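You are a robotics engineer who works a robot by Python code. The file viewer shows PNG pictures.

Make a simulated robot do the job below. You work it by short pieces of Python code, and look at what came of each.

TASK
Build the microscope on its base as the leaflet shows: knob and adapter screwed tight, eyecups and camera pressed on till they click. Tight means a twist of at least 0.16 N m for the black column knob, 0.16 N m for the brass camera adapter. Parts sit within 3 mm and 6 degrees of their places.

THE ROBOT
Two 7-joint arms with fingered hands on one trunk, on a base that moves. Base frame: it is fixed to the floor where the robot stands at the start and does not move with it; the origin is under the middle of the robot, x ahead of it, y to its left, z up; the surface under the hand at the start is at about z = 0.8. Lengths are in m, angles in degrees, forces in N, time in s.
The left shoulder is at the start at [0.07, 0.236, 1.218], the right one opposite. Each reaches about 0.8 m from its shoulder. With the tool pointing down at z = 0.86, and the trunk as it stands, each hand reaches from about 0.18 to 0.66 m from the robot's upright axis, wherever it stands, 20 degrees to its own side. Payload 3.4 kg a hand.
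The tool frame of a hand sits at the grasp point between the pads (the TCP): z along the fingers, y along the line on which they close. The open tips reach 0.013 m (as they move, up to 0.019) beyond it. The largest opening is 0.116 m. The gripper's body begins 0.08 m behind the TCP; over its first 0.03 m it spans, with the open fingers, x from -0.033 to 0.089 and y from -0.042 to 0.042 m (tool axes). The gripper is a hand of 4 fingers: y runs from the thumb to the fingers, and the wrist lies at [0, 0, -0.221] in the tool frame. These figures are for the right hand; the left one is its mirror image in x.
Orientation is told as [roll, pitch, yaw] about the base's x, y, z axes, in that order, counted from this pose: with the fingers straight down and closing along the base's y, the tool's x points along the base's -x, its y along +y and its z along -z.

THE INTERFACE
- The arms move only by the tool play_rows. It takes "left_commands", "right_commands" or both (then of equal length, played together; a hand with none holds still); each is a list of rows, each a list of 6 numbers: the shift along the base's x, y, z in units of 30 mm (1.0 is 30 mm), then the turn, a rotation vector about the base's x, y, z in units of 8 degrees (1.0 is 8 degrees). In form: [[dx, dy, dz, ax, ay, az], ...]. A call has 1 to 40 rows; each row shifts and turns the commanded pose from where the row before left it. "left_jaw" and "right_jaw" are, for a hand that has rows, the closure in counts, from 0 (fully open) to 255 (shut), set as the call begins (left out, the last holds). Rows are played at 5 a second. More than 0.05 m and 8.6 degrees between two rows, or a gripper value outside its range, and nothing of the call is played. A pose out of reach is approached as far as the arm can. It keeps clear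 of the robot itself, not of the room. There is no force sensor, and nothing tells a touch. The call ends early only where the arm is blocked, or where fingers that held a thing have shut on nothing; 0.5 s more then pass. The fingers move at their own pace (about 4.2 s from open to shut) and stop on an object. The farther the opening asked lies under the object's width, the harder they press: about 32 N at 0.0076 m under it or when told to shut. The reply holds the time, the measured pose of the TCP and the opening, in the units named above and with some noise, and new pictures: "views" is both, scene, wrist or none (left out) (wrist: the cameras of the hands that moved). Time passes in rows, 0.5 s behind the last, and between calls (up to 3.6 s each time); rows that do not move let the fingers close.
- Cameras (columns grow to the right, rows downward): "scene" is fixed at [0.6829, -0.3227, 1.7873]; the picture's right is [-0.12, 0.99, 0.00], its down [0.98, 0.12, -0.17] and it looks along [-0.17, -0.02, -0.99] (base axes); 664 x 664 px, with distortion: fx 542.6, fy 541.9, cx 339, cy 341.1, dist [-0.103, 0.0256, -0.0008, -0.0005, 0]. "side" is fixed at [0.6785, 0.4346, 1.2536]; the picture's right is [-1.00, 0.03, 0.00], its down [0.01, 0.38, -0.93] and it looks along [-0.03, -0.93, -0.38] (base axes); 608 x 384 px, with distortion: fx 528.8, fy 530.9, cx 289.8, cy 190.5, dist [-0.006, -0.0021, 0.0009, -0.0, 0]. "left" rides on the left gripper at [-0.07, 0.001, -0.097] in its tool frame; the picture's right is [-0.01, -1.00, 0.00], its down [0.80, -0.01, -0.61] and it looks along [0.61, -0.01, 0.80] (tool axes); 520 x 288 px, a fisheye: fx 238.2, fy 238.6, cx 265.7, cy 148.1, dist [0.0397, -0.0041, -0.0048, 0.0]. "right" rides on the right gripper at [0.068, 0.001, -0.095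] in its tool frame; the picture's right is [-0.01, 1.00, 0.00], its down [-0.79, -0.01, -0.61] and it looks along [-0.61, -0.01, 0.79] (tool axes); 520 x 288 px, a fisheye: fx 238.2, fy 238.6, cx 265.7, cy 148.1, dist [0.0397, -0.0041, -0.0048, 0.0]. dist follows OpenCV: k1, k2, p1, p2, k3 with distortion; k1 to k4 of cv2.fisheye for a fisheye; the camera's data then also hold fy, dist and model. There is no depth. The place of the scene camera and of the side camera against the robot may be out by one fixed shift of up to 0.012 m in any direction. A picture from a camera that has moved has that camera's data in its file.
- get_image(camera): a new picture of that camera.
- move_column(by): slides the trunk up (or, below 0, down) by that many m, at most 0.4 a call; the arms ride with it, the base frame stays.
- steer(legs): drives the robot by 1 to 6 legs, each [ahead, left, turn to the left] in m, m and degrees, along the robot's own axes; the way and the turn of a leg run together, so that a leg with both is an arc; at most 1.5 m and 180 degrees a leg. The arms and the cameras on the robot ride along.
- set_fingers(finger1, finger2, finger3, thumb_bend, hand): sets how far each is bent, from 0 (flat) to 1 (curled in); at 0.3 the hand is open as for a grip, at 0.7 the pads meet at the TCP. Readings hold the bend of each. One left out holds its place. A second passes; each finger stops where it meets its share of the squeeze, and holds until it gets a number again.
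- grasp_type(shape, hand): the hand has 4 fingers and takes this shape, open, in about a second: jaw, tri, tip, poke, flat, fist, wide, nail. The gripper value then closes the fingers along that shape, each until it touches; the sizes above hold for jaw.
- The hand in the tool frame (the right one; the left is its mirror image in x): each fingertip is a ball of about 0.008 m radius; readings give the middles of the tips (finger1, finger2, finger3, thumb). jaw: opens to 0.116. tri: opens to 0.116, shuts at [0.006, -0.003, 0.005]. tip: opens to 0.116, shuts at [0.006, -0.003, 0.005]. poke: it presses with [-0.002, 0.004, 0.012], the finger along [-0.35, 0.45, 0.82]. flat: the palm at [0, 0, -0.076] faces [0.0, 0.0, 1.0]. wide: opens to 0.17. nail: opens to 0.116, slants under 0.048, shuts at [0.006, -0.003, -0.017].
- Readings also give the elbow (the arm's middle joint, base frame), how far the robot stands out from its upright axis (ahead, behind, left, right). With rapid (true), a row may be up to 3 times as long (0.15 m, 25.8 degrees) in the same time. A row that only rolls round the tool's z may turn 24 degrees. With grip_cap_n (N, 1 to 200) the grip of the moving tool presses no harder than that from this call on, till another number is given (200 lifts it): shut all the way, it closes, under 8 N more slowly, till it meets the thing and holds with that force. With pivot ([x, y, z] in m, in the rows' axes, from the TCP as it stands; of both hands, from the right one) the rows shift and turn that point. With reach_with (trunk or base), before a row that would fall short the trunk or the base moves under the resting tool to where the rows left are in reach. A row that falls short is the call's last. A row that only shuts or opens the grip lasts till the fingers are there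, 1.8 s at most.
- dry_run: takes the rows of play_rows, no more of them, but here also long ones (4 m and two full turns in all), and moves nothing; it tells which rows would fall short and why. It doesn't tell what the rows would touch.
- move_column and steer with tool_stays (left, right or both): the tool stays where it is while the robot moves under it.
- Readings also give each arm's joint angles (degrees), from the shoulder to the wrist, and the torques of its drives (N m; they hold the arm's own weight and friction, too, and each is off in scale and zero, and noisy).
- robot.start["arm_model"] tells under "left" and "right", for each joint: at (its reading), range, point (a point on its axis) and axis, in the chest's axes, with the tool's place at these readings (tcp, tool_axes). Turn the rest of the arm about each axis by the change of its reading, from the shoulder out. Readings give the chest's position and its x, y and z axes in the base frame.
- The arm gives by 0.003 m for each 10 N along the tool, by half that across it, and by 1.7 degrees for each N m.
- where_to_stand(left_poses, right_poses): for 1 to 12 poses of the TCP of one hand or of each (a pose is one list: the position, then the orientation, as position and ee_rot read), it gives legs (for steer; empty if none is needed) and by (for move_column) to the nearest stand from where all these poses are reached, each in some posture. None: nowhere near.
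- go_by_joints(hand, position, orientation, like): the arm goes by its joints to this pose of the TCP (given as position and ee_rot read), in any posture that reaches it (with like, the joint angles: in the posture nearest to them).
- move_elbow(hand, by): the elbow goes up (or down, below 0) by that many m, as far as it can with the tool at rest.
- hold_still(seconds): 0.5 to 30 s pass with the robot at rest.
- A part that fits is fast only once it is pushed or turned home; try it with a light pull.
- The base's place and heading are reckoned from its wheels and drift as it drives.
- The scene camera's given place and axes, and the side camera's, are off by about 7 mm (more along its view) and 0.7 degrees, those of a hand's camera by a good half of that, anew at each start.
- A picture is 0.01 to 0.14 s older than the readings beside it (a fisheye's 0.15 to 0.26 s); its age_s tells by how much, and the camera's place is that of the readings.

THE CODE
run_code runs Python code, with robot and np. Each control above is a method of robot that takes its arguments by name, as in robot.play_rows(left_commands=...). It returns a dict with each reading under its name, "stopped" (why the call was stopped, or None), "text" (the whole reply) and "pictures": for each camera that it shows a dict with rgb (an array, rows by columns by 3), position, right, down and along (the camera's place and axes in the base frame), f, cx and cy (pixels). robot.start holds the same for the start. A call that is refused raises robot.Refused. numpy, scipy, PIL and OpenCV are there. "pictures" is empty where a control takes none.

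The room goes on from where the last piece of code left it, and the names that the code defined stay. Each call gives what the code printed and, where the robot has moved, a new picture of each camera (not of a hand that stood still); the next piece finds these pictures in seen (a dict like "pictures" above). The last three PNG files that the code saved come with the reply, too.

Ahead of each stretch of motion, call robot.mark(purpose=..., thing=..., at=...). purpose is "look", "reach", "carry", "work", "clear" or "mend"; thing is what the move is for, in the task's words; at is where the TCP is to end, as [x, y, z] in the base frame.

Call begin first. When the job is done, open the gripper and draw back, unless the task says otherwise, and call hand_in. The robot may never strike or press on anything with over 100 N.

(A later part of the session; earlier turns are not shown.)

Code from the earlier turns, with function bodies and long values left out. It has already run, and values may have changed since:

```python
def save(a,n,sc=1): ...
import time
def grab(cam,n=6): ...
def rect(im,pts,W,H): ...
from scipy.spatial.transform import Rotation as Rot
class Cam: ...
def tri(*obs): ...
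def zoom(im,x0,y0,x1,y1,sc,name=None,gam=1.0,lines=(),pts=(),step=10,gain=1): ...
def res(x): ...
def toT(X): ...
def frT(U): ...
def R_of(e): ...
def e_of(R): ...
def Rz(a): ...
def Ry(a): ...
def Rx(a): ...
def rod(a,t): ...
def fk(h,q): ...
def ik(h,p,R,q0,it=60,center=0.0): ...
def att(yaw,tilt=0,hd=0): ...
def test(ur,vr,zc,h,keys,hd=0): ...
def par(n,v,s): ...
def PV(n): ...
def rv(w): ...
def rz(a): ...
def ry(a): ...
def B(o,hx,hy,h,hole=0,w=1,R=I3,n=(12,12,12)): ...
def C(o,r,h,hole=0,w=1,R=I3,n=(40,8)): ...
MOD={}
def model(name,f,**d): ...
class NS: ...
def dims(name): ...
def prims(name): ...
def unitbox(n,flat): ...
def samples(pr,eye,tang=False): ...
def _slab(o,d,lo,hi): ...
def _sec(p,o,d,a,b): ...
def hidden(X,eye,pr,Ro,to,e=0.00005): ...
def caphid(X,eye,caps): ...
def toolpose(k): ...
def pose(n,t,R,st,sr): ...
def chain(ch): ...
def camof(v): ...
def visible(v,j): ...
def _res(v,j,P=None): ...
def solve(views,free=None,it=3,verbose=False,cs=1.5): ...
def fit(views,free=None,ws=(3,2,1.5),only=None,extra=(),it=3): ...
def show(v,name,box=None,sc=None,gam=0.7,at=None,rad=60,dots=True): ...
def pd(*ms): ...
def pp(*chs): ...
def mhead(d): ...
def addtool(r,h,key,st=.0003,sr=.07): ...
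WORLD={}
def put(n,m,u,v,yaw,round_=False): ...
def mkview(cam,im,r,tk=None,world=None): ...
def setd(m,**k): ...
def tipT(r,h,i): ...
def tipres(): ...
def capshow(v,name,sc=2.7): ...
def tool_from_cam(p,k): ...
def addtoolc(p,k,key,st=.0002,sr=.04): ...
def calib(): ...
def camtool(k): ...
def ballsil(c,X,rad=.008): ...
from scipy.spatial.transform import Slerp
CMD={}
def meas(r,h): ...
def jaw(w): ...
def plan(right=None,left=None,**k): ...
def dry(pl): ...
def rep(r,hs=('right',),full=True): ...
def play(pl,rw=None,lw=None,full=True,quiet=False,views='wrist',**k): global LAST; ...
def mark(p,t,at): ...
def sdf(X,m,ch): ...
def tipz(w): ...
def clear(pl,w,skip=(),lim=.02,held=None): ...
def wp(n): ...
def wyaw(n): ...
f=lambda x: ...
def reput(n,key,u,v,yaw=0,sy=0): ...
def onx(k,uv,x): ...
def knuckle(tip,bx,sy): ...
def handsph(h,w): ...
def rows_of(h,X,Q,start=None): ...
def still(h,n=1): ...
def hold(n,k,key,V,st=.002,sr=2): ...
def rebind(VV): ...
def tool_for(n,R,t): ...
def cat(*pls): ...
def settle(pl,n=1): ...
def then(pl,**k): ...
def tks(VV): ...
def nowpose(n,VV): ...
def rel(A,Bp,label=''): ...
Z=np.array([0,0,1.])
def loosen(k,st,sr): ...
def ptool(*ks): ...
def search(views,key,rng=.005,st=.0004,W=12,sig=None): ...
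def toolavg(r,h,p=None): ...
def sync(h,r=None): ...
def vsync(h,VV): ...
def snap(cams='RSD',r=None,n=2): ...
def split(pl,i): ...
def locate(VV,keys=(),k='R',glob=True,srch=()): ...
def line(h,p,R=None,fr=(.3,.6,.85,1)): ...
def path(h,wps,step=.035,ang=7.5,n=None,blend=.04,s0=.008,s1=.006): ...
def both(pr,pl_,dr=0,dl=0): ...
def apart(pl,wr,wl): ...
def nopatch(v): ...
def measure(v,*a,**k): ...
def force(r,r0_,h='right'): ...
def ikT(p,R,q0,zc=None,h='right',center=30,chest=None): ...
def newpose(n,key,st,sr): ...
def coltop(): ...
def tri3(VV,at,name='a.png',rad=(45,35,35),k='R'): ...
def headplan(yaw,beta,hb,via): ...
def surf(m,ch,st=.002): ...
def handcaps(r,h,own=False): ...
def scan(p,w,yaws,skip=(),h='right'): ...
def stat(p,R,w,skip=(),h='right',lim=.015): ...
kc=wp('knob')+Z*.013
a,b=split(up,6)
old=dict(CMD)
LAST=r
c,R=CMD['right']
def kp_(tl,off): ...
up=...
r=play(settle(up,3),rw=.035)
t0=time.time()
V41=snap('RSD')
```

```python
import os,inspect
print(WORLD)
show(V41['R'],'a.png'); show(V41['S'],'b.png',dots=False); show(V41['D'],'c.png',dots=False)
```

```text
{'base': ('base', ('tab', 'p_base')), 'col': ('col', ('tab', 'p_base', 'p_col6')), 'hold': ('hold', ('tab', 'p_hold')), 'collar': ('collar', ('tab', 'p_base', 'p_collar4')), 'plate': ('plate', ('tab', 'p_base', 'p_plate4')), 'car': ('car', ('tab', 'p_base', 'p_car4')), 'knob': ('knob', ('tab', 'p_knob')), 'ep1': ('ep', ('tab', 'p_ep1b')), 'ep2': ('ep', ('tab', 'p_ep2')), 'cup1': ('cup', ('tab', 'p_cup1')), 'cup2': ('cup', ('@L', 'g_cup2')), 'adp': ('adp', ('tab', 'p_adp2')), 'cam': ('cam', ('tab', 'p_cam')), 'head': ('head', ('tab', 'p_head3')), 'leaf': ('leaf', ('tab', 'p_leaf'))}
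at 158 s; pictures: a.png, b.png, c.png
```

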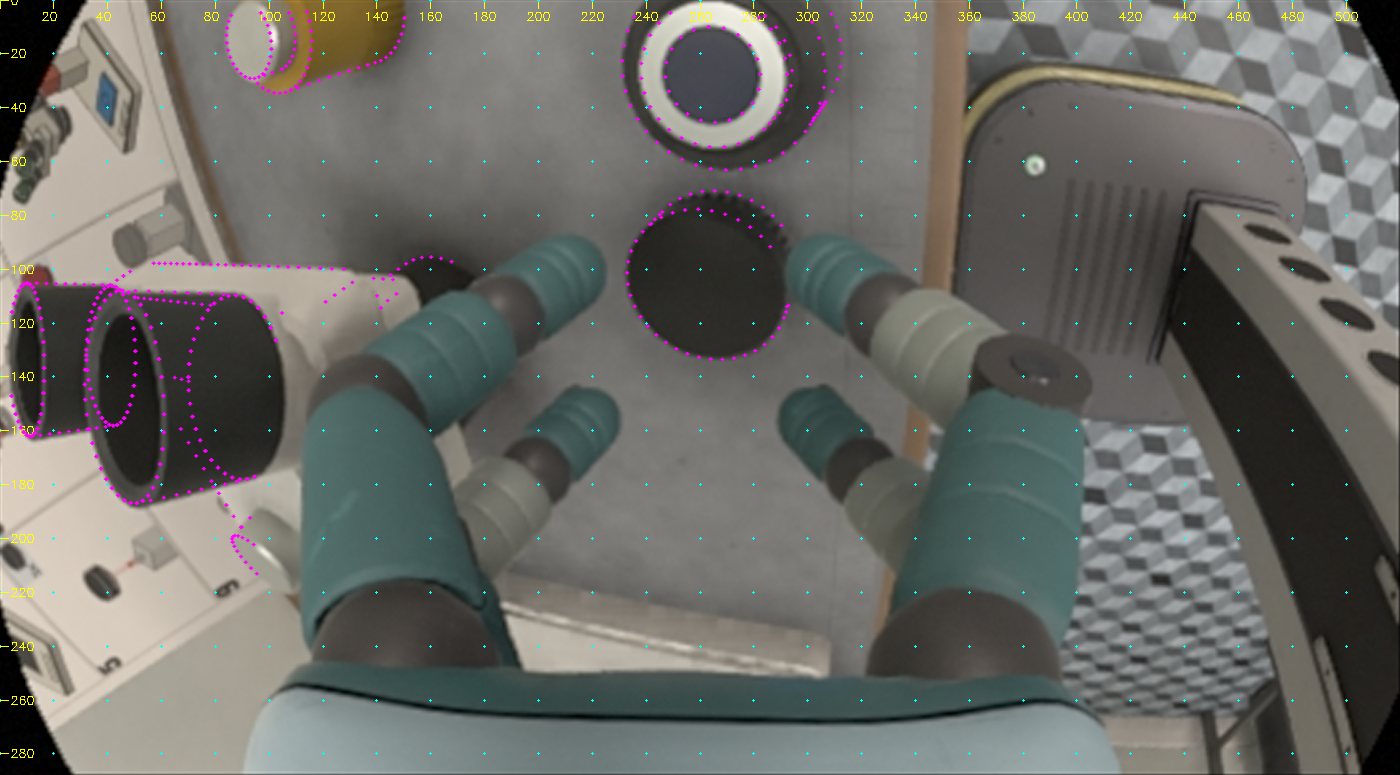

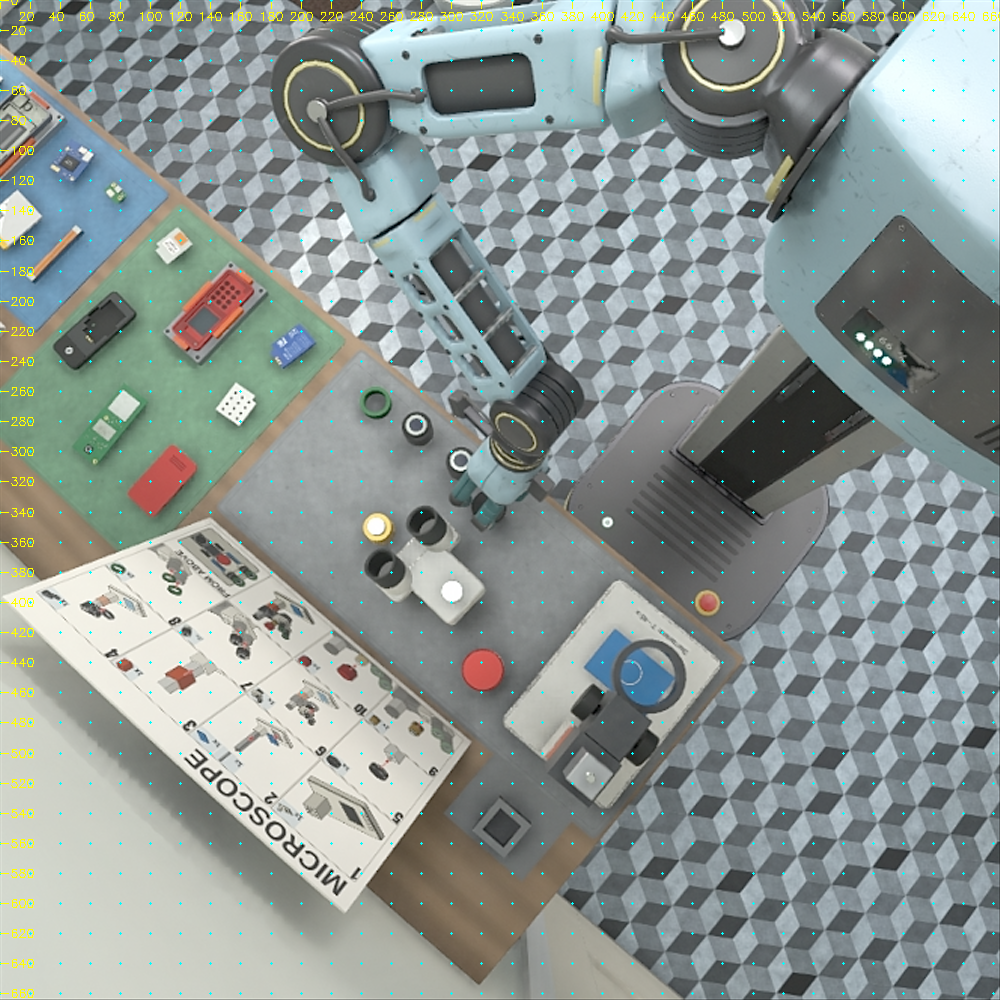

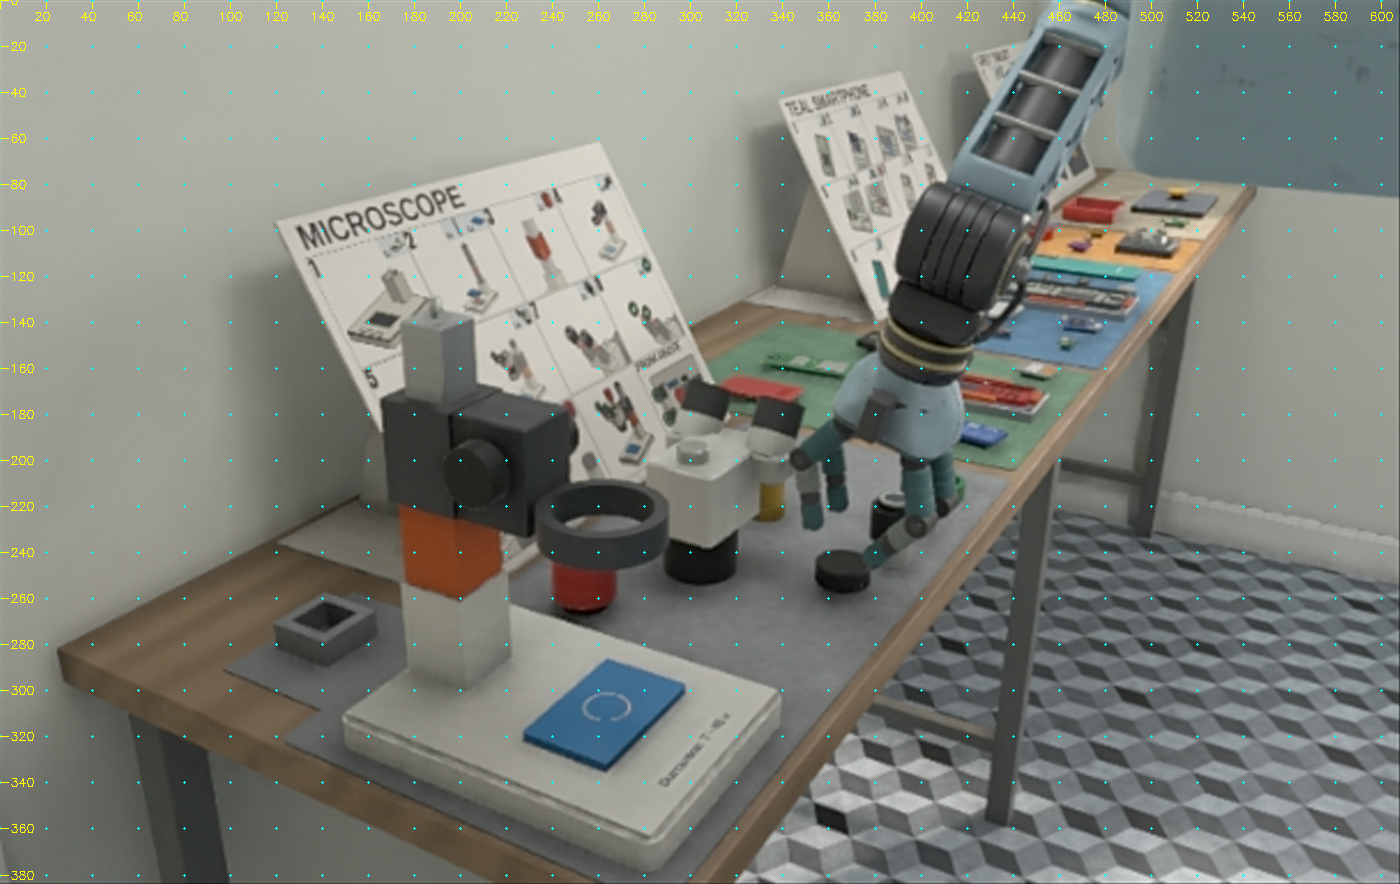

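```python
vsync('right',V41)
print(kc,wp('knob'))
pl=settle(plan(right=[kp_(12,[-.001,0,.012]),kp_(6,[0,0,0])],step=.008,ang=3),1)
clear(pl,.035); dry(pl); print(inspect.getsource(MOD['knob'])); pd('knob')
```

```text
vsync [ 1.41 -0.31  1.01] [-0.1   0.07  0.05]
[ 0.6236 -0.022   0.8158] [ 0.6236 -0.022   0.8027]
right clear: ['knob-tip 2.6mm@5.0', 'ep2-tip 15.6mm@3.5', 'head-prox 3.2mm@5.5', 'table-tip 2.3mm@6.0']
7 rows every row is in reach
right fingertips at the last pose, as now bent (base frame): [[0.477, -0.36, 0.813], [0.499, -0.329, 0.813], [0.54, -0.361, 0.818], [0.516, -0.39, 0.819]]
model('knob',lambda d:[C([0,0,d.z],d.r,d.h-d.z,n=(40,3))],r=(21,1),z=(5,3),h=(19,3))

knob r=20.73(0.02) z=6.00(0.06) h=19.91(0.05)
at 158 s; pictures: scene, side
```

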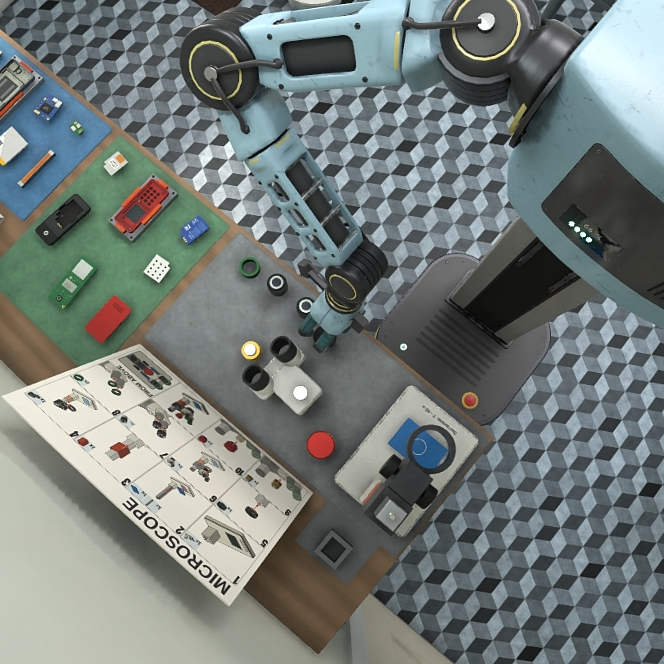

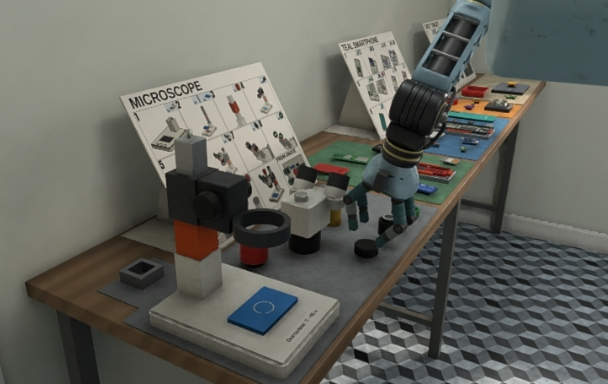

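```python
pl=settle(pl,2)
r=play(pl)
V42=snap('RSD'); locate(V42,[],glob=False)
tri3(V42,kc,rad=(90,50,50))
Rt,tt=toolpose(V42['R']['tk']['R']); print('ball centre - kc',np.round((tt+Rt[:,2]*.005-kc)*1000,2))
```

```text
right t=160.8 cmd [623.1 -22.  820.7] err [-1.3 -0.  -1. ] rot [ 0.   -0.   -0.09] w=35.4 | cam err [-1.13  0.2  -0.32] [0.02 0.09 0.13] 
   q [67.4, 54.0, -124.9, 110.6, -138.1, 48.7, 87.5] tau [7.86, 2.17, 3.37, 1.74, -0.05, 0.08, -0.01] elbow [ 0.5276 -0.23    1.2549] chest [0.2898 0.2085 1.3376]
   tips [[20.2, 24.5, 5.6], [-18.6, 26.6, 5.8], [-18.6, -26.0, 4.7], [18.9, -24.8, 3.8]] [0.58, 0.58, 0.58, 0.58]
search t42R [ 0.9 -0.   0.6] score 0.34 median 0.11 n 360
n 298 median |r| 1.01 outl 0.14
t42R [ 0.9   0.04  0.68 -0.15  0.09 -0.04]
ball centre - kc [-0.34  0.13  0.01]
at 161 s; pictures: scene, right, side, a.png
```

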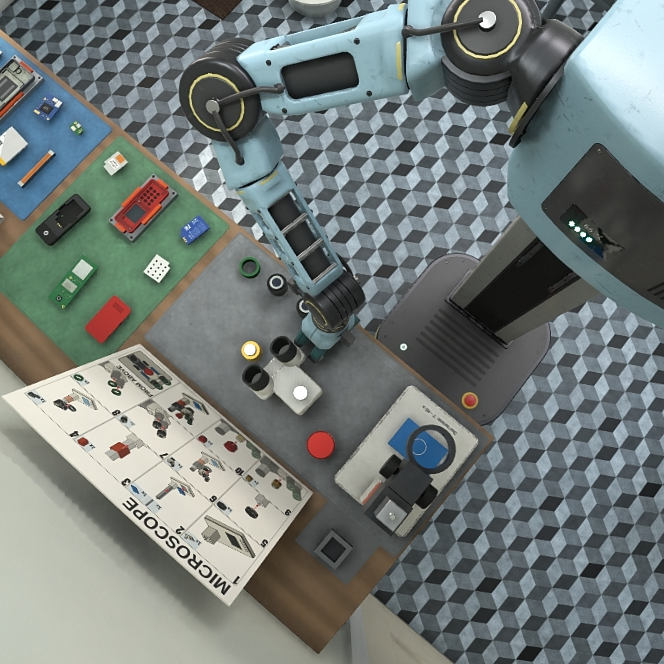

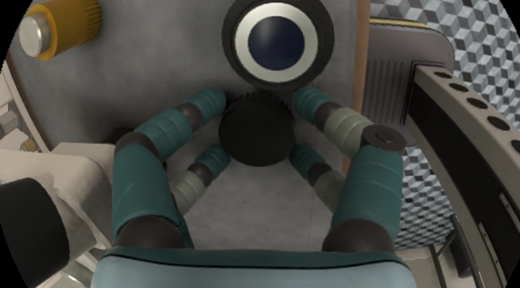

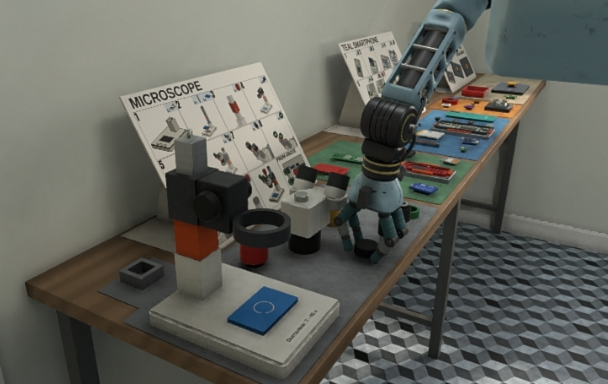

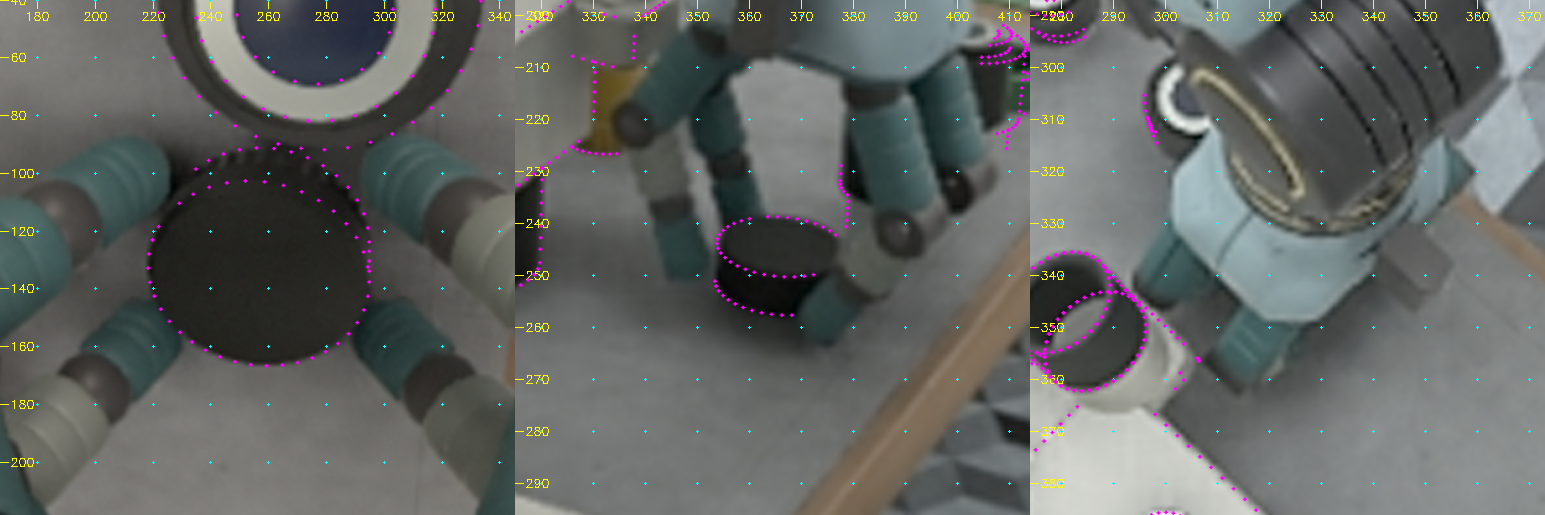

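```python
r=play(still('right',3),rw=0,grip_cap_n=12)
V43=snap('RSD'); newpose('knob','p_knob2',.0015,3); rebind(V43); locate(V43,['p_knob2'],glob=False)
tri3(V43,kc,rad=(90,50,50)); pp(WORLD['knob'][1]); rel(nowpose('knob',V43),toolpose(V43['R']['tk']['R']))
```

```text
right t=162.7 cmd [623.1 -22.  820.7] err [-1.3 -0.  -1.1] rot [ 0.   -0.   -0.09] w=24.5 | cam err [-1.12  0.2  -0.42] [0.02 0.09 0.12] 
   q [67.4, 54.0, -124.9, 110.6, -138.1, 48.7, 87.5] tau [8.17, 1.85, 3.47, 1.76, -0.04, 0.07, -0.01] elbow [ 0.5276 -0.23    1.2549] chest [0.2898 0.2085 1.3376]
   tips [[18.5, 18.9, 4.2], [-18.5, 16.7, 3.8], [-19.3, -17.9, 4.0], [19.4, -16.8, 3.3]] [0.64, 0.64, 0.64, 0.61]
search t43R [ 0.9 -0.   0.6] score 0.33 median 0.11 n 336
n 299 median |r| 0.89 outl 0.14
t43R [ 0.96  0.08  0.68 -0.11  0.03 -0.09]
('tab', 'p_knob2') [622.33 -22.12 804.58] [ 0.7   1.08 -0.07] sd [0.22 0.17 0.16 0.67 0.74 3.  ]
 rel mm [ 0.31  2.1  15.92] deg [ 119.76 -128.38    8.79] axis [ 0.83 -7.05]
at 163 s; pictures: scene, right, side, a.png
```

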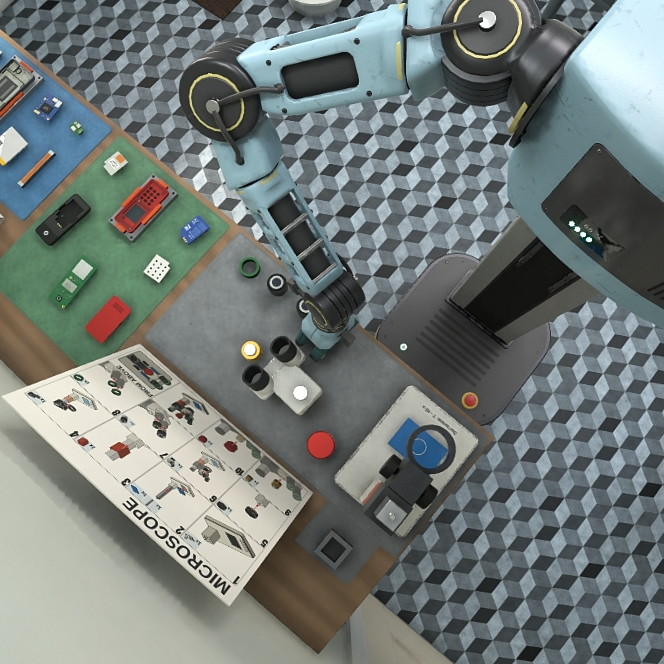

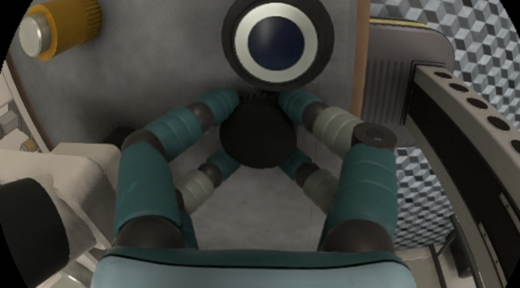

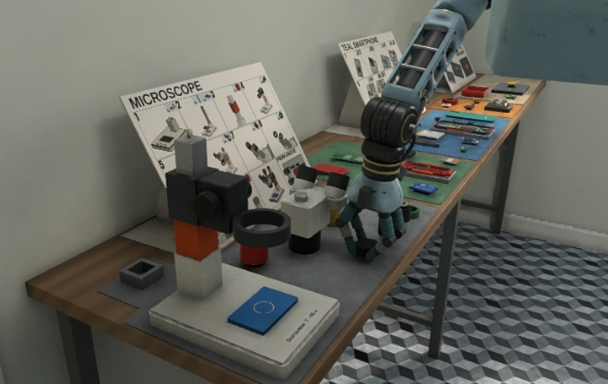

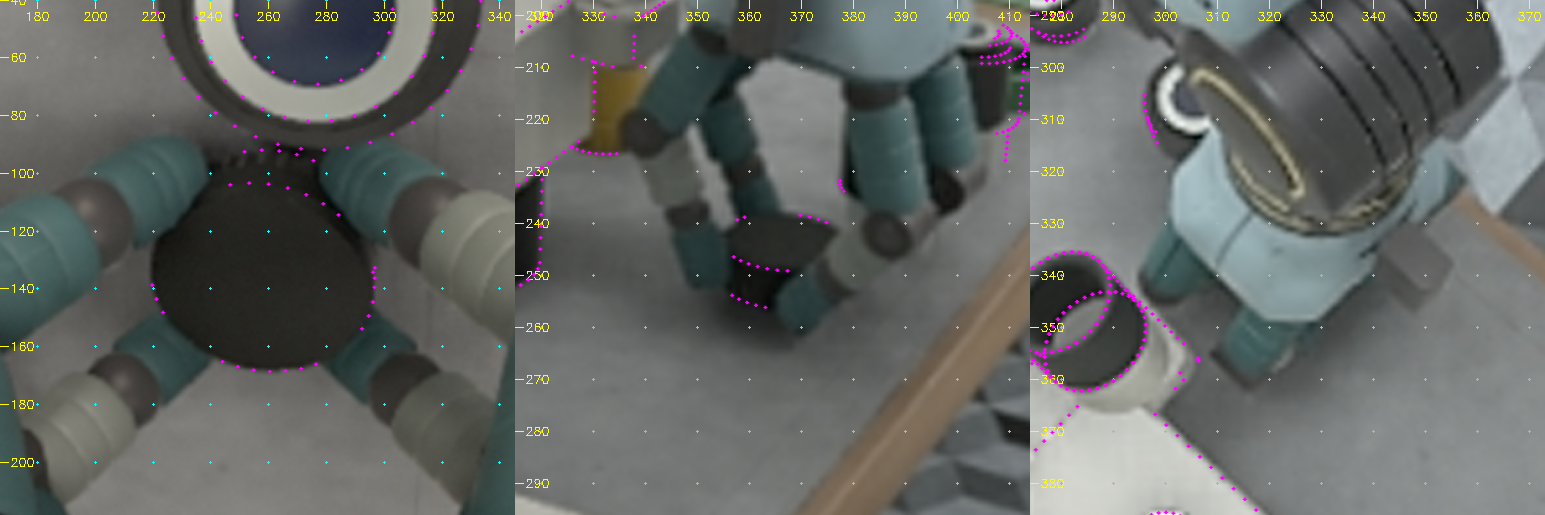

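```python
hold('knob','R','g_knob',V43['R'],.002,4); rebind(V43); vsync('right',V43)
print([j['range'] for j in robot.start['arm_model']['right']['joints']] if 'joints' in robot.start['arm_model']['right'] else robot.start['arm_model']['right'])
Rc_t,tc_t=coltop(); print(tc_t,dims('col').__dict__)
Rk0,tk0=nowpose('knob',V43)
def kn(yaw,dz,off=(0,0,0)):  # knob band underside dz above column top; yaw = hand yaw
    return tool_for('knob',Rz(yaw-86),tc_t+Z*(dz-.006)+np.array(off))
q=np.array(LAST['right_joint angles'])
for y in list(range(86,340,30))+list(range(330,-31,-30)):
    o=ikT(*kn(y,.01),q); q=o[0]; print(y,o)
```

```text
vsync [-0.27  0.17 -0.09] [-0.1   0.07 -0.07]
{'at': [50.1, 91.85, -23.29, 109.1, -79.46, 114.75, 110.27], 'range': [[-66.0, 170.0], [-23.0, 147.0], [-147.0, 147.0], [2.0, 144.0], [-164.0, 164.0], [-115.0, 115.0], [-172.0, 172.0]], 'point': [[0.0671, -0.1672, 0.0005], [0.0671, -0.2341, 0.0006], [0.065, -0.3161, 0.0025], [0.0858, -0.5078, 0.0197], [0.1761, -0.5044, 0.0655], [0.3516, -0.4392, 0.1524], [0.3518, -0.4393, 0.0974]], 'axis': [[0.0, -1.0, 0.0016], [-0.6397, -0.0012, -0.7687], [-0.0248, -0.9994, 0.0223], [-0.4528, 0.0311, 0.8911], [0.8503, 0.3157, 0.4211], [-0.3465, 0.938, -0.0035], [0.0037, -0.0023, -1.0]], 'slides': [False, False, False, False, False, False, False], 'tcp': [0.3524, -0.4397, -0.0691], 'tool_axes': [[-1.0, 0.0, -0.0037], [0.0, 1.0, -0.0023], [0.0037, -0.0023, -1.0]]}
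[0.7715 0.2327 1.05  ] {'a': np.float64(0.014698721062662087), 'h': np.float64(0.22703421660225498), 'r': np.float64(0.003184180702835102), 's': np.float64(0.012733321612012419)}
86 (array([  93.,   11., -102.,   85.,  -93.,   78.,   80.]), np.float64(0.0), 34, array([ 0.64, -0.04,  1.35]))
116 (array([  93.,   14., -101.,   87.,  -93.,   75.,   50.]), np.float64(0.0), 37, array([ 0.64, -0.06,  1.34]))
146 (array([  92.,   16., -100.,   87.,  -91.,   74.,   17.]), np.float64(0.0), 39, array([ 0.64, -0.06,  1.34]))
176 (array([ 91.,  16., -99.,  85., -87.,  74., -16.]), np.float64(0.0), 39, array([ 0.64, -0.07,  1.34]))
206 (array([  91.,   15., -100.,   80.,  -83.,   76.,  -50.]), np.float64(0.0), 38, array([ 0.64, -0.06,  1.34]))
236 (array([  92.,   12., -101.,   75.,  -79.,   78.,  -83.]), np.float64(0.0), 35, array([ 0.64, -0.04,  1.34]))
266 (array([  93.,    8., -103.,   71.,  -77.,   81., -114.]), np.float64(0.0), 31, array([ 0.64, -0.03,  1.34]))
296 (array([  92.,    5., -103.,   68.,  -78.,   84., -143.]), np.float64(0.0), 28, array([ 0.64, -0.01,  1.34]))
326 (array([  89.,    4.,  -97.,   68.,  -86.,   89., -171.]), np.float64(0.0), 1, array([ 0.64, -0.01,  1.33]))
330 (array([  89.,    4.,  -97.,   68.,  -87.,   90., -172.]), np.float64(0.0085), 0, array([ 0.64, -0.01,  1.33]))
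300 (array([  92.,    5., -102.,   68.,  -79.,   85., -147.]), np.float64(0.0), 25, array([ 0.64, -0.01,  1.34]))
270 (array([  93.,    8., -103.,   70.,  -76.,   81., -118.]), np.float64(0.0), 31, array([ 0.64, -0.02,  1.34]))
240 (array([  93.,   11., -102.,   75.,  -77.,   78.,  -87.]), np.float64(0.0), 34, array([ 0.64, -0.04,  1.34]))
210 (array([  92.,   14., -101.,   80.,  -81.,   75.,  -55.]), np.float64(0.0), 37, array([ 0.64, -0.06,  1.34]))
180 (array([  92.,   16., -101.,   84.,  -85.,   73.,  -21.]), np.float64(0.0), 39, array([ 0.64, -0.06,  1.34]))
150 (array([  92.,   16., -101.,   87.,  -90.,   73.,   13.]), np.float64(0.0), 39, array([ 0.64, -0.06,  1.34]))
120 (array([  93.,   14., -101.,   87.,  -93.,   75.,   45.]), np.float64(0.0), 37, array([ 0.64, -0.06,  1.34]))
90 (array([  94.,   12., -103.,   85.,  -93.,   77.,   76.]), np.float64(0.0), 35, array([ 0.64, -0.04,  1.35]))
60 (array([  94.,    8., -104.,   81.,  -90.,   80.,  105.]), np.float64(0.0), 31, array([ 0.64, -0.03,  1.35]))
30 (array([  95.,    5., -105.,   76.,  -86.,   82.,  132.]), np.float64(0.0), 28, array([ 0.64, -0.01,  1.35]))
0 (array([  99.,    2., -112.,   72.,  -76.,   80.,  157.]), np.float64(0.0), 15, array([0.64, 0.  , 1.37]))
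-30 (array([ 116.,  -11., -140.,   68.,  -38.,   65.,  172.]), np.float64(0.0017), 0, array([0.61, 0.05, 1.43]))
at 163 s; pictures: none, as the robot has not moved
```

```python
p0,R0=CMD['right']
wps=[(p0+[-.0005,0,.016],att(86,8,-5)),(p0+[-.012,0,.06],att(86,14,-5)),(p0+[-.012,0.01,.14],att(95,12,-5)),
     ((0.63,0.05,1.04),att(140,6,0)),((0.68,0.13,1.10),att(195,4,90)),((0.74,0.2,1.115),kn(250,0)[1]),kn(290,.04),kn(310,.028)]
pl=plan(right=wps,step=.03,ang=8.3,s0=.005); pl=settle(pl,3)
clear(pl,.02); dry(pl)
```

```text
right clear: ['ep2-held 18.6mm@4.0', 'ep2-tip 13.7mm@2.0', 'head-prox 6.3mm@1.2', 'table-held 7.4mm@0.0', 'table-tip 3.0mm@0.0']
39 rows every row is in reach
right fingertips at the last pose, as now bent (base frame): [[0.786, -0.209, 1.082], [0.79, -0.246, 1.082], [0.755, -0.25, 1.086], [0.751, -0.213, 1.087]]
at 163 s; pictures: scene, side
```

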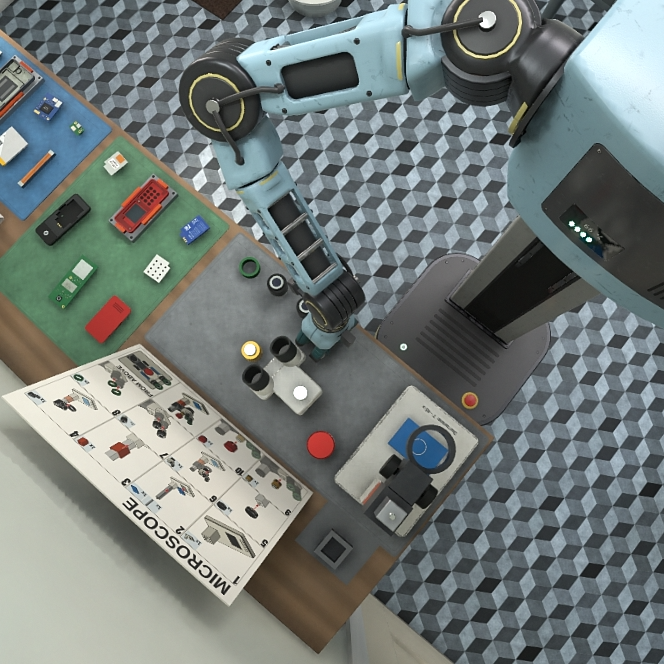

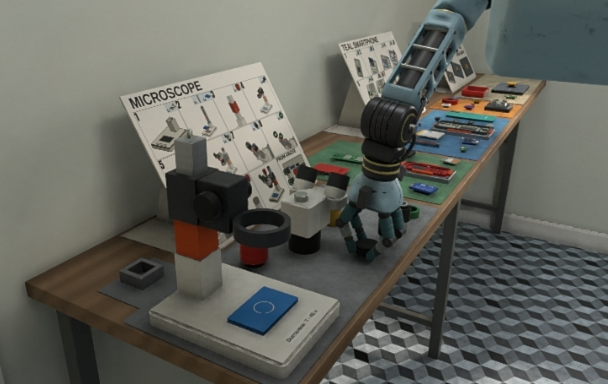

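```python
mark('carry','black column knob',kn(310,.008)[0])
r=play(pl)
V44=snap('RSD'); locate(V44,['g_knob'],glob=False,srch=['g_knob'])
tri3(V44,tc_t+Z*.025,rad=(90,45,35)); rel(nowpose('knob',V44),coltop()); pp(('g_knob',))
```

```text
right t=172.0 cmd [ 771.7  232.2 1088.1] err [-1.8 -0.5  0.8] rot [-0.49 -0.23 -0.07] w=24.5 | cam err [-1.25 -0.63 -0.14] [-0.37 -0.18  0.07] 
   q [92.2, 5.8, -98.3, 70.3, -81.8, 89.3, -154.4] tau [13.37, -0.17, 5.51, -0.85, 0.03, 0.06, -0.01] elbow [ 0.6413 -0.0153  1.3403] chest [0.2918 0.2094 1.3369]
   tips [[18.5, 18.9, 4.2], [-18.5, 16.7, 3.8], [-19.3, -17.9, 4.0], [19.4, -16.8, 3.3]] [0.64, 0.64, 0.64, 0.61]
search g_knob [-0.9  0.3  0.9] score 0.51 median 0.14 n 24
search t44R [-0.  -0.9 -0.6] score 0.44 median 0.22 n 674
n 641 median |r| 0.35 outl 0.01
t44R [ 0.   -1.27 -0.59  0.12  0.04  0.02]
 rel mm [-0.95 -1.82 21.71] deg [   1.38   -0.33 -133.05] axis [-1.11 -0.2 ]
('g_knob',) [ 0.07  2.52 15.9 ] [171.79   1.19  97.95] sd [0.24 0.22 0.26 0.85 0.78 3.16]
at 172 s; pictures: scene, right, side, a.png
```

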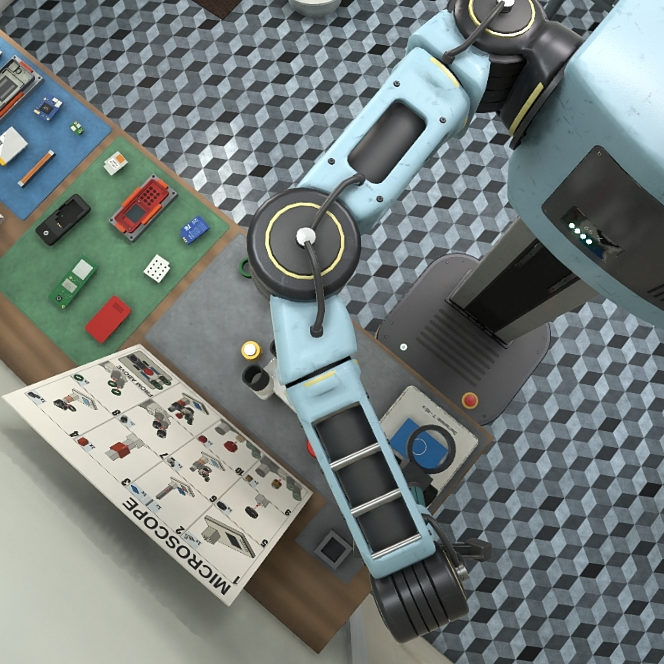

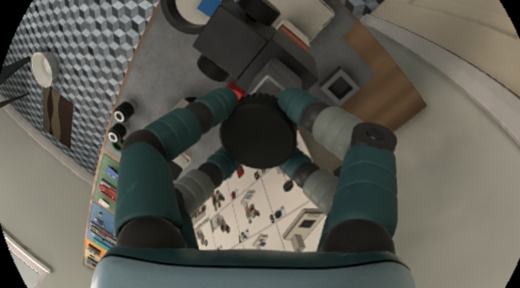

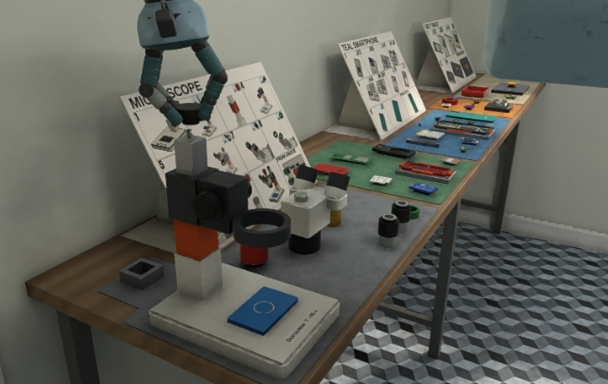

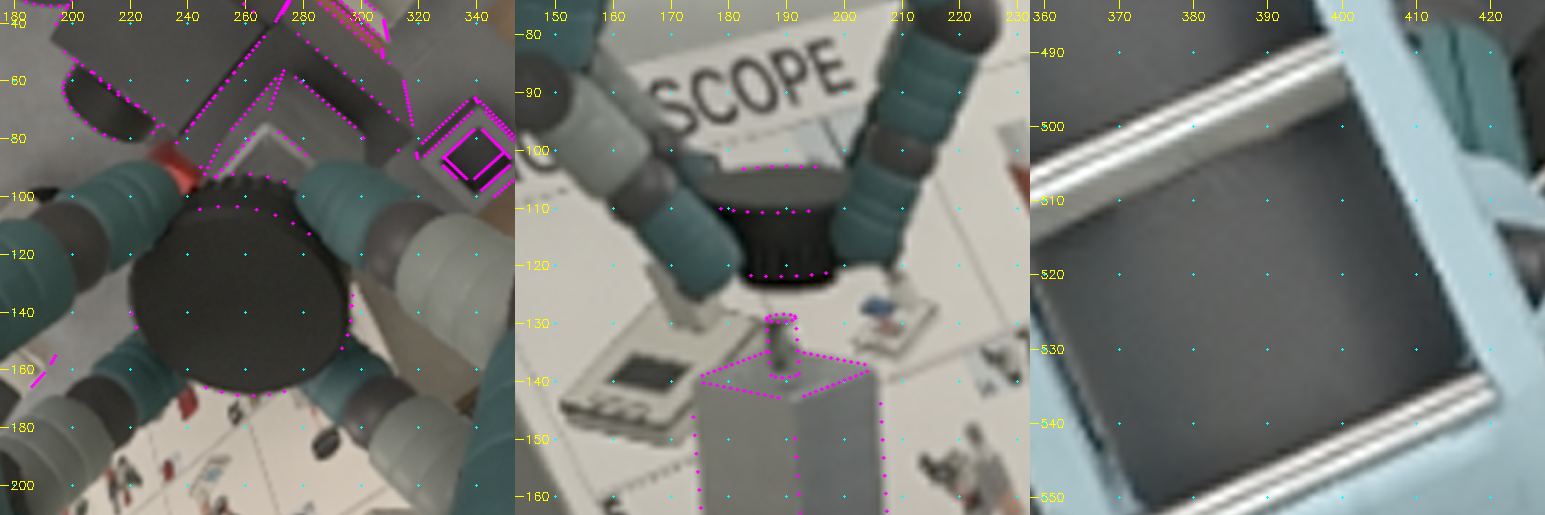

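```python
model('knob2',lambda d:[C([0,0,d.z],d.r,d.h-d.z,n=(60,3)),C([0,0,d.zb],d.rb,d.z-d.zb,n=(40,2))],r=(20.75,.1),z=(6,.1),h=(19.91,.1),zb=(0,.3),rb=(11,2))
WORLD['knob']=('knob2',WORLD['knob'][1]); rebind(V44)
locate(V44,['g_knob','d_knob2'],glob=True); pd('knob2')
tri3(V44,tc_t+Z*.025,rad=(70,30,35)); rel(nowpose('knob',V44),coltop()); pp(('g_knob',))
show(V44['D'],'b.png',at=tc_t+Z*.02,rad=25,dots=False,gam=.5)
```

```text
search t44R [ 0.  -1.3 -0.6] score 0.48 median 0.22 n 656
n 681 median |r| 0.35 outl 0.0
n 65179 median |r| 0.33 outl 0.02
t44R [-0.02 -1.1  -0.61  0.12  0.03  0.03]
knob2 r=20.69(0.08) z=5.99(0.10) h=19.96(0.10) zb=-0.35(0.23) rb=11.76(0.64)
 rel mm [-0.95 -1.56 22.11] deg [   1.64   -0.19 -139.17] axis [-1.23 -0.3 ]
('g_knob',) [ 0.34  2.59 15.51] [171.55   1.28  91.91] sd [0.24 0.24 0.31 0.69 0.47 2.78]
at 172 s; pictures: a.png, b.png
```

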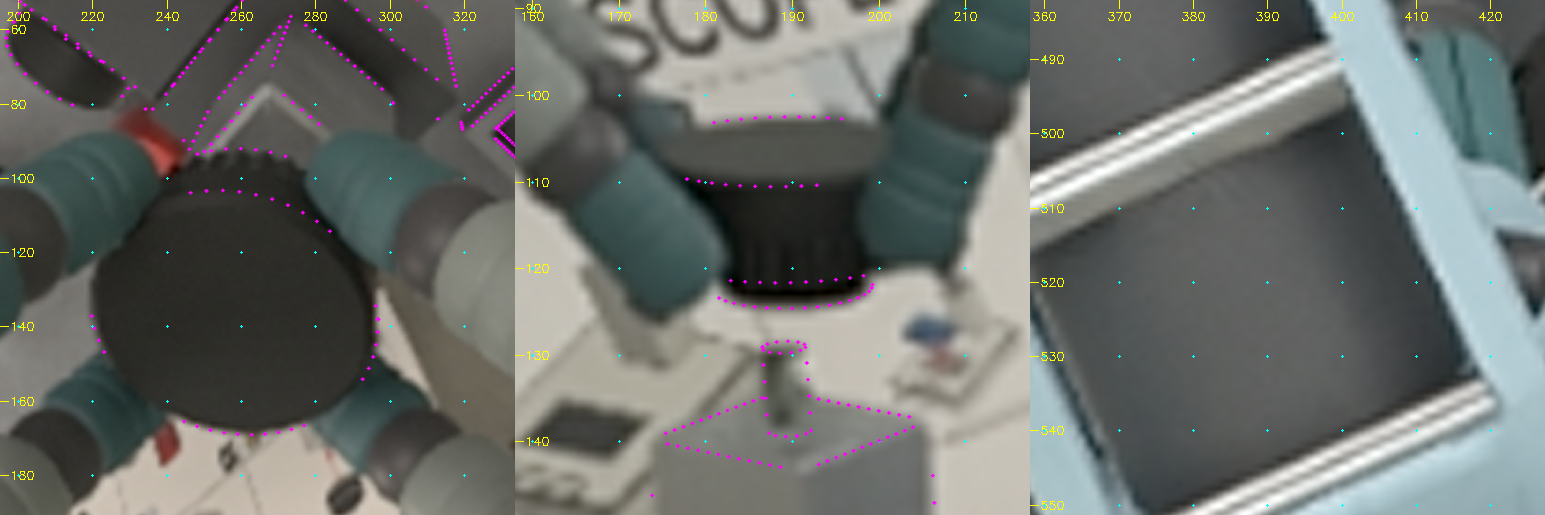

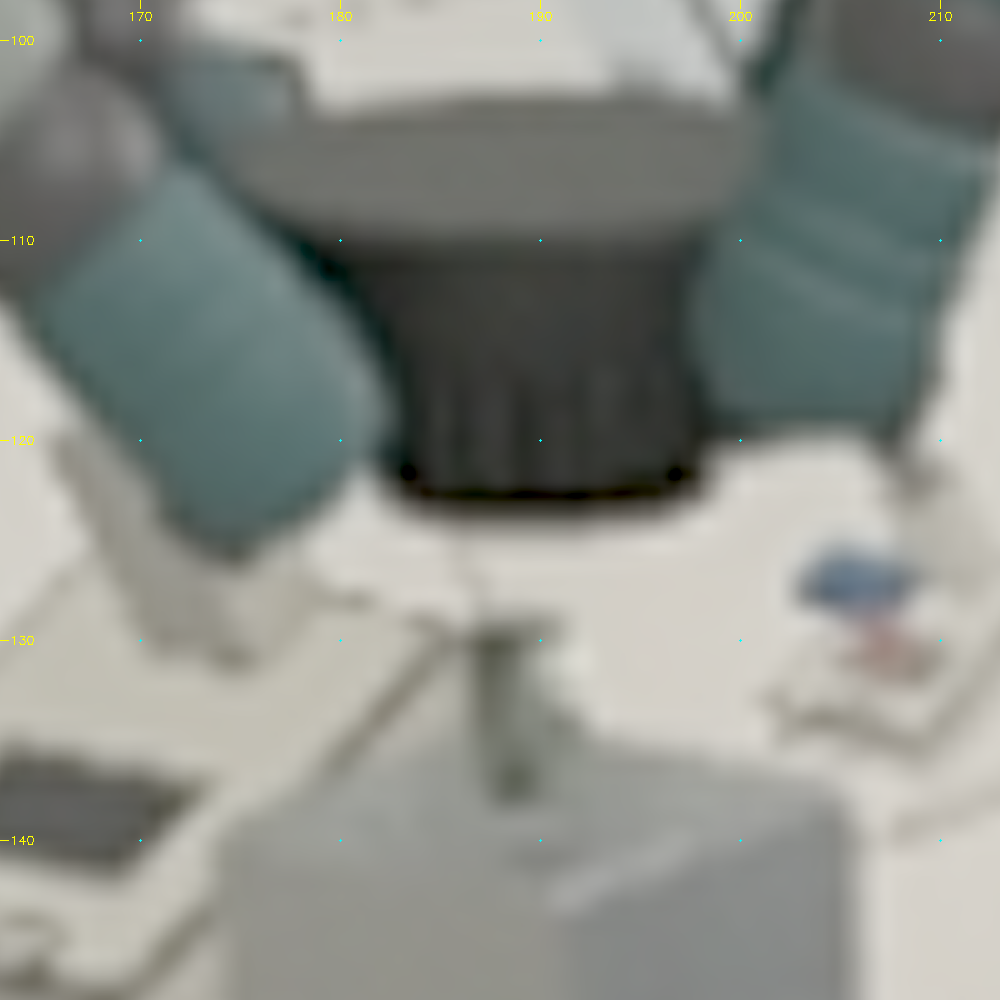

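```python
vsync('right',V44)
def upright(R,ax=Z):
    v=np.cross(R[:,2],ax); s=np.linalg.norm(v); return R if s<1e-9 else Rot.from_rotvec(v/s*np.arcsin(s)).as_matrix()@R
Rc_t,tc_t=coltop(); Rk_=nowpose('knob',V44)[0]
Rk1=Slerp([0,1],Rot.from_matrix([Rk_,upright(Rk_)]))(.65).as_matrix()
def ks(a,z): return tool_for('knob',Rz(a)@Rk1,tc_t+Z*z)
pl=settle(plan(right=[ks(0,.016),ks(0,.009)],step=.004,ang=2,s0=.003,s1=.0015,blend=.002),3)
print(len(pl['right'][0])); r=play(pl)
print('force',force(r,V44['R']['r']))
V45=snap('RSD'); locate(V45,[],glob=False)
tri3(V45,tc_t+Z*.015,rad=(70,30,35)); rel(nowpose('knob',V45),coltop())
```

```text
vsync [-1.54 -1.64 -0.28] [-0.32 -0.17  0.03]
8
right t=174.3 cmd [ 771.5  232.2 1074.7] err [0.4 1.5 0.5] rot [0.07 0.07 0.01] w=24.6 | cam err [-0.09  1.17  0.48] [0.18 0.03 0.1 ] 
   q [90.7, 4.7, -98.8, 68.1, -82.0, 88.7, -155.6] tau [13.8, -0.18, 5.32, -0.49, 0.35, 0.35, -0.01] elbow [ 0.6404 -0.0125  1.3352] chest [0.2922 0.2096 1.3369]
   tips [[18.5, 18.9, 4.2], [-18.5, 16.7, 3.8], [-19.3, -17.9, 4.0], [19.4, -16.8, 3.3]] [0.64, 0.64, 0.64, 0.61]
force [ 1.7  0.6 -0.9]
search t45R [-0.  -1.2 -0.9] score 0.46 median 0.22 n 651
n 671 median |r| 0.42 outl 0.0
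t45R [-0.23 -1.07 -0.74 -0.03 -0.1  -0.03]
 rel mm [-0.04  0.26  8.75] deg [   0.48    0.19 -139.15] axis [-0.29 -0.26]
at 174 s; pictures: scene, right, side, a.png
```

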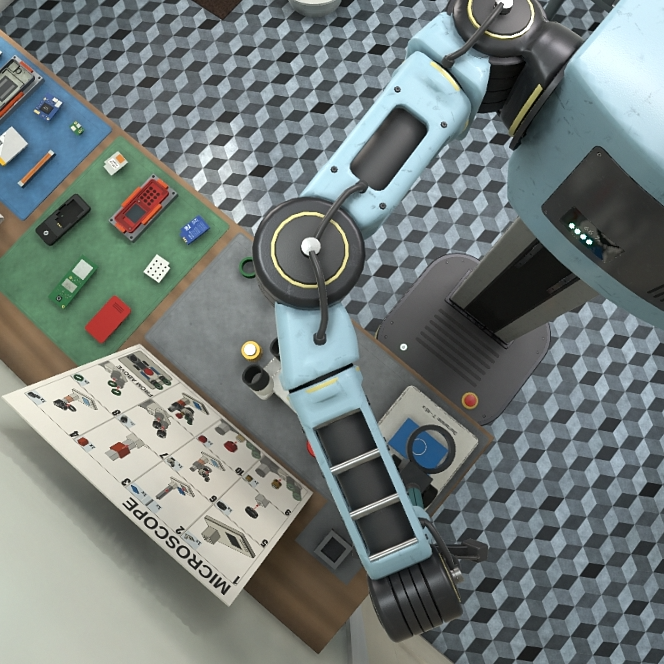

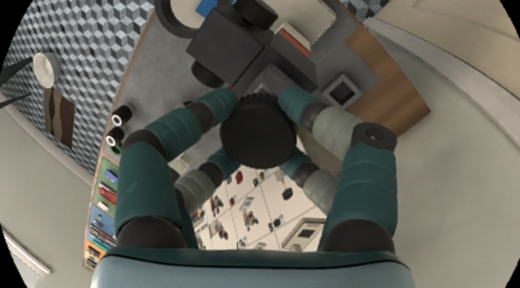

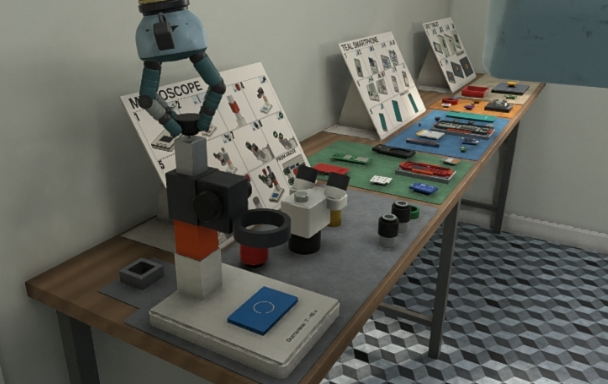

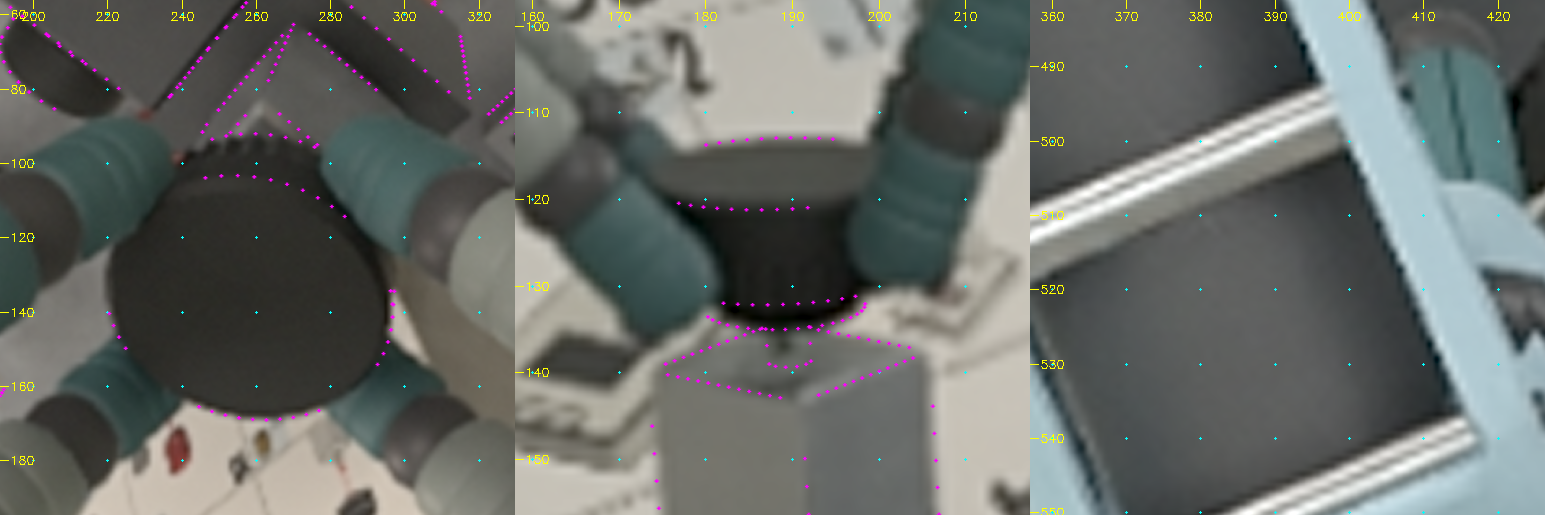

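```python
rref=V45['R']['r']
r=play(settle(line('right',*ks(0,.0045),fr=(.4,.75,1)),3))
print('force',force(r,rref))
V46=snap('RSD'); hold('knob','R','g_knob2',V46['R'],.001,1.5); rebind(V46); locate(V46,['g_knob2'],glob=False)
tri3(V46,tc_t+Z*.015,rad=(70,30,35)); rel(nowpose('knob',V46),coltop());pp(('g_knob',),('g_knob2',))
```

```text
right t=176.1 cmd [ 771.5  232.2 1070.2] err [1.2 1.8 3.3] rot [ 0.13 -0.14  0.01] w=24.6 | cam err [-0.06  1.55  2.79] [ 0.05 -0.12 -0.02] 
   q [90.4, 4.4, -98.9, 67.5, -82.2, 88.5, -155.9] tau [11.31, -0.65, 3.66, -0.24, 0.29, 0.06, -0.05] elbow [ 0.6409 -0.0125  1.3353] chest [0.2904 0.2094 1.3364]
   tips [[18.5, 18.9, 4.2], [-18.5, 16.7, 3.8], [-19.3, -17.9, 4.0], [19.4, -16.8, 3.3]] [0.64, 0.64, 0.64, 0.61]
force [-0.1 -0.6  6.4]
search t46R [-0.3 -0.9 -0. ] score 0.45 median 0.23 n 676
n 677 median |r| 0.47 outl 0.01
t46R [-0.32 -1.26 -0.59  0.06 -0.01 -0.02]
 rel mm [0.42 0.84 7.43] deg [   1.58    1.69 -139.16] axis [-0.69 -1.64]
('g_knob',) [ 0.34  2.59 15.51] [171.55   1.28  91.91] sd [0.24 0.24 0.31 0.69 0.47 2.78]
('g_knob2',) [ 0.62  2.84 15.01] [170.47   0.43  91.96] sd [0.15 0.14 0.15 0.45 0.35 1.48]
at 176 s; pictures: scene, side, a.png
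```

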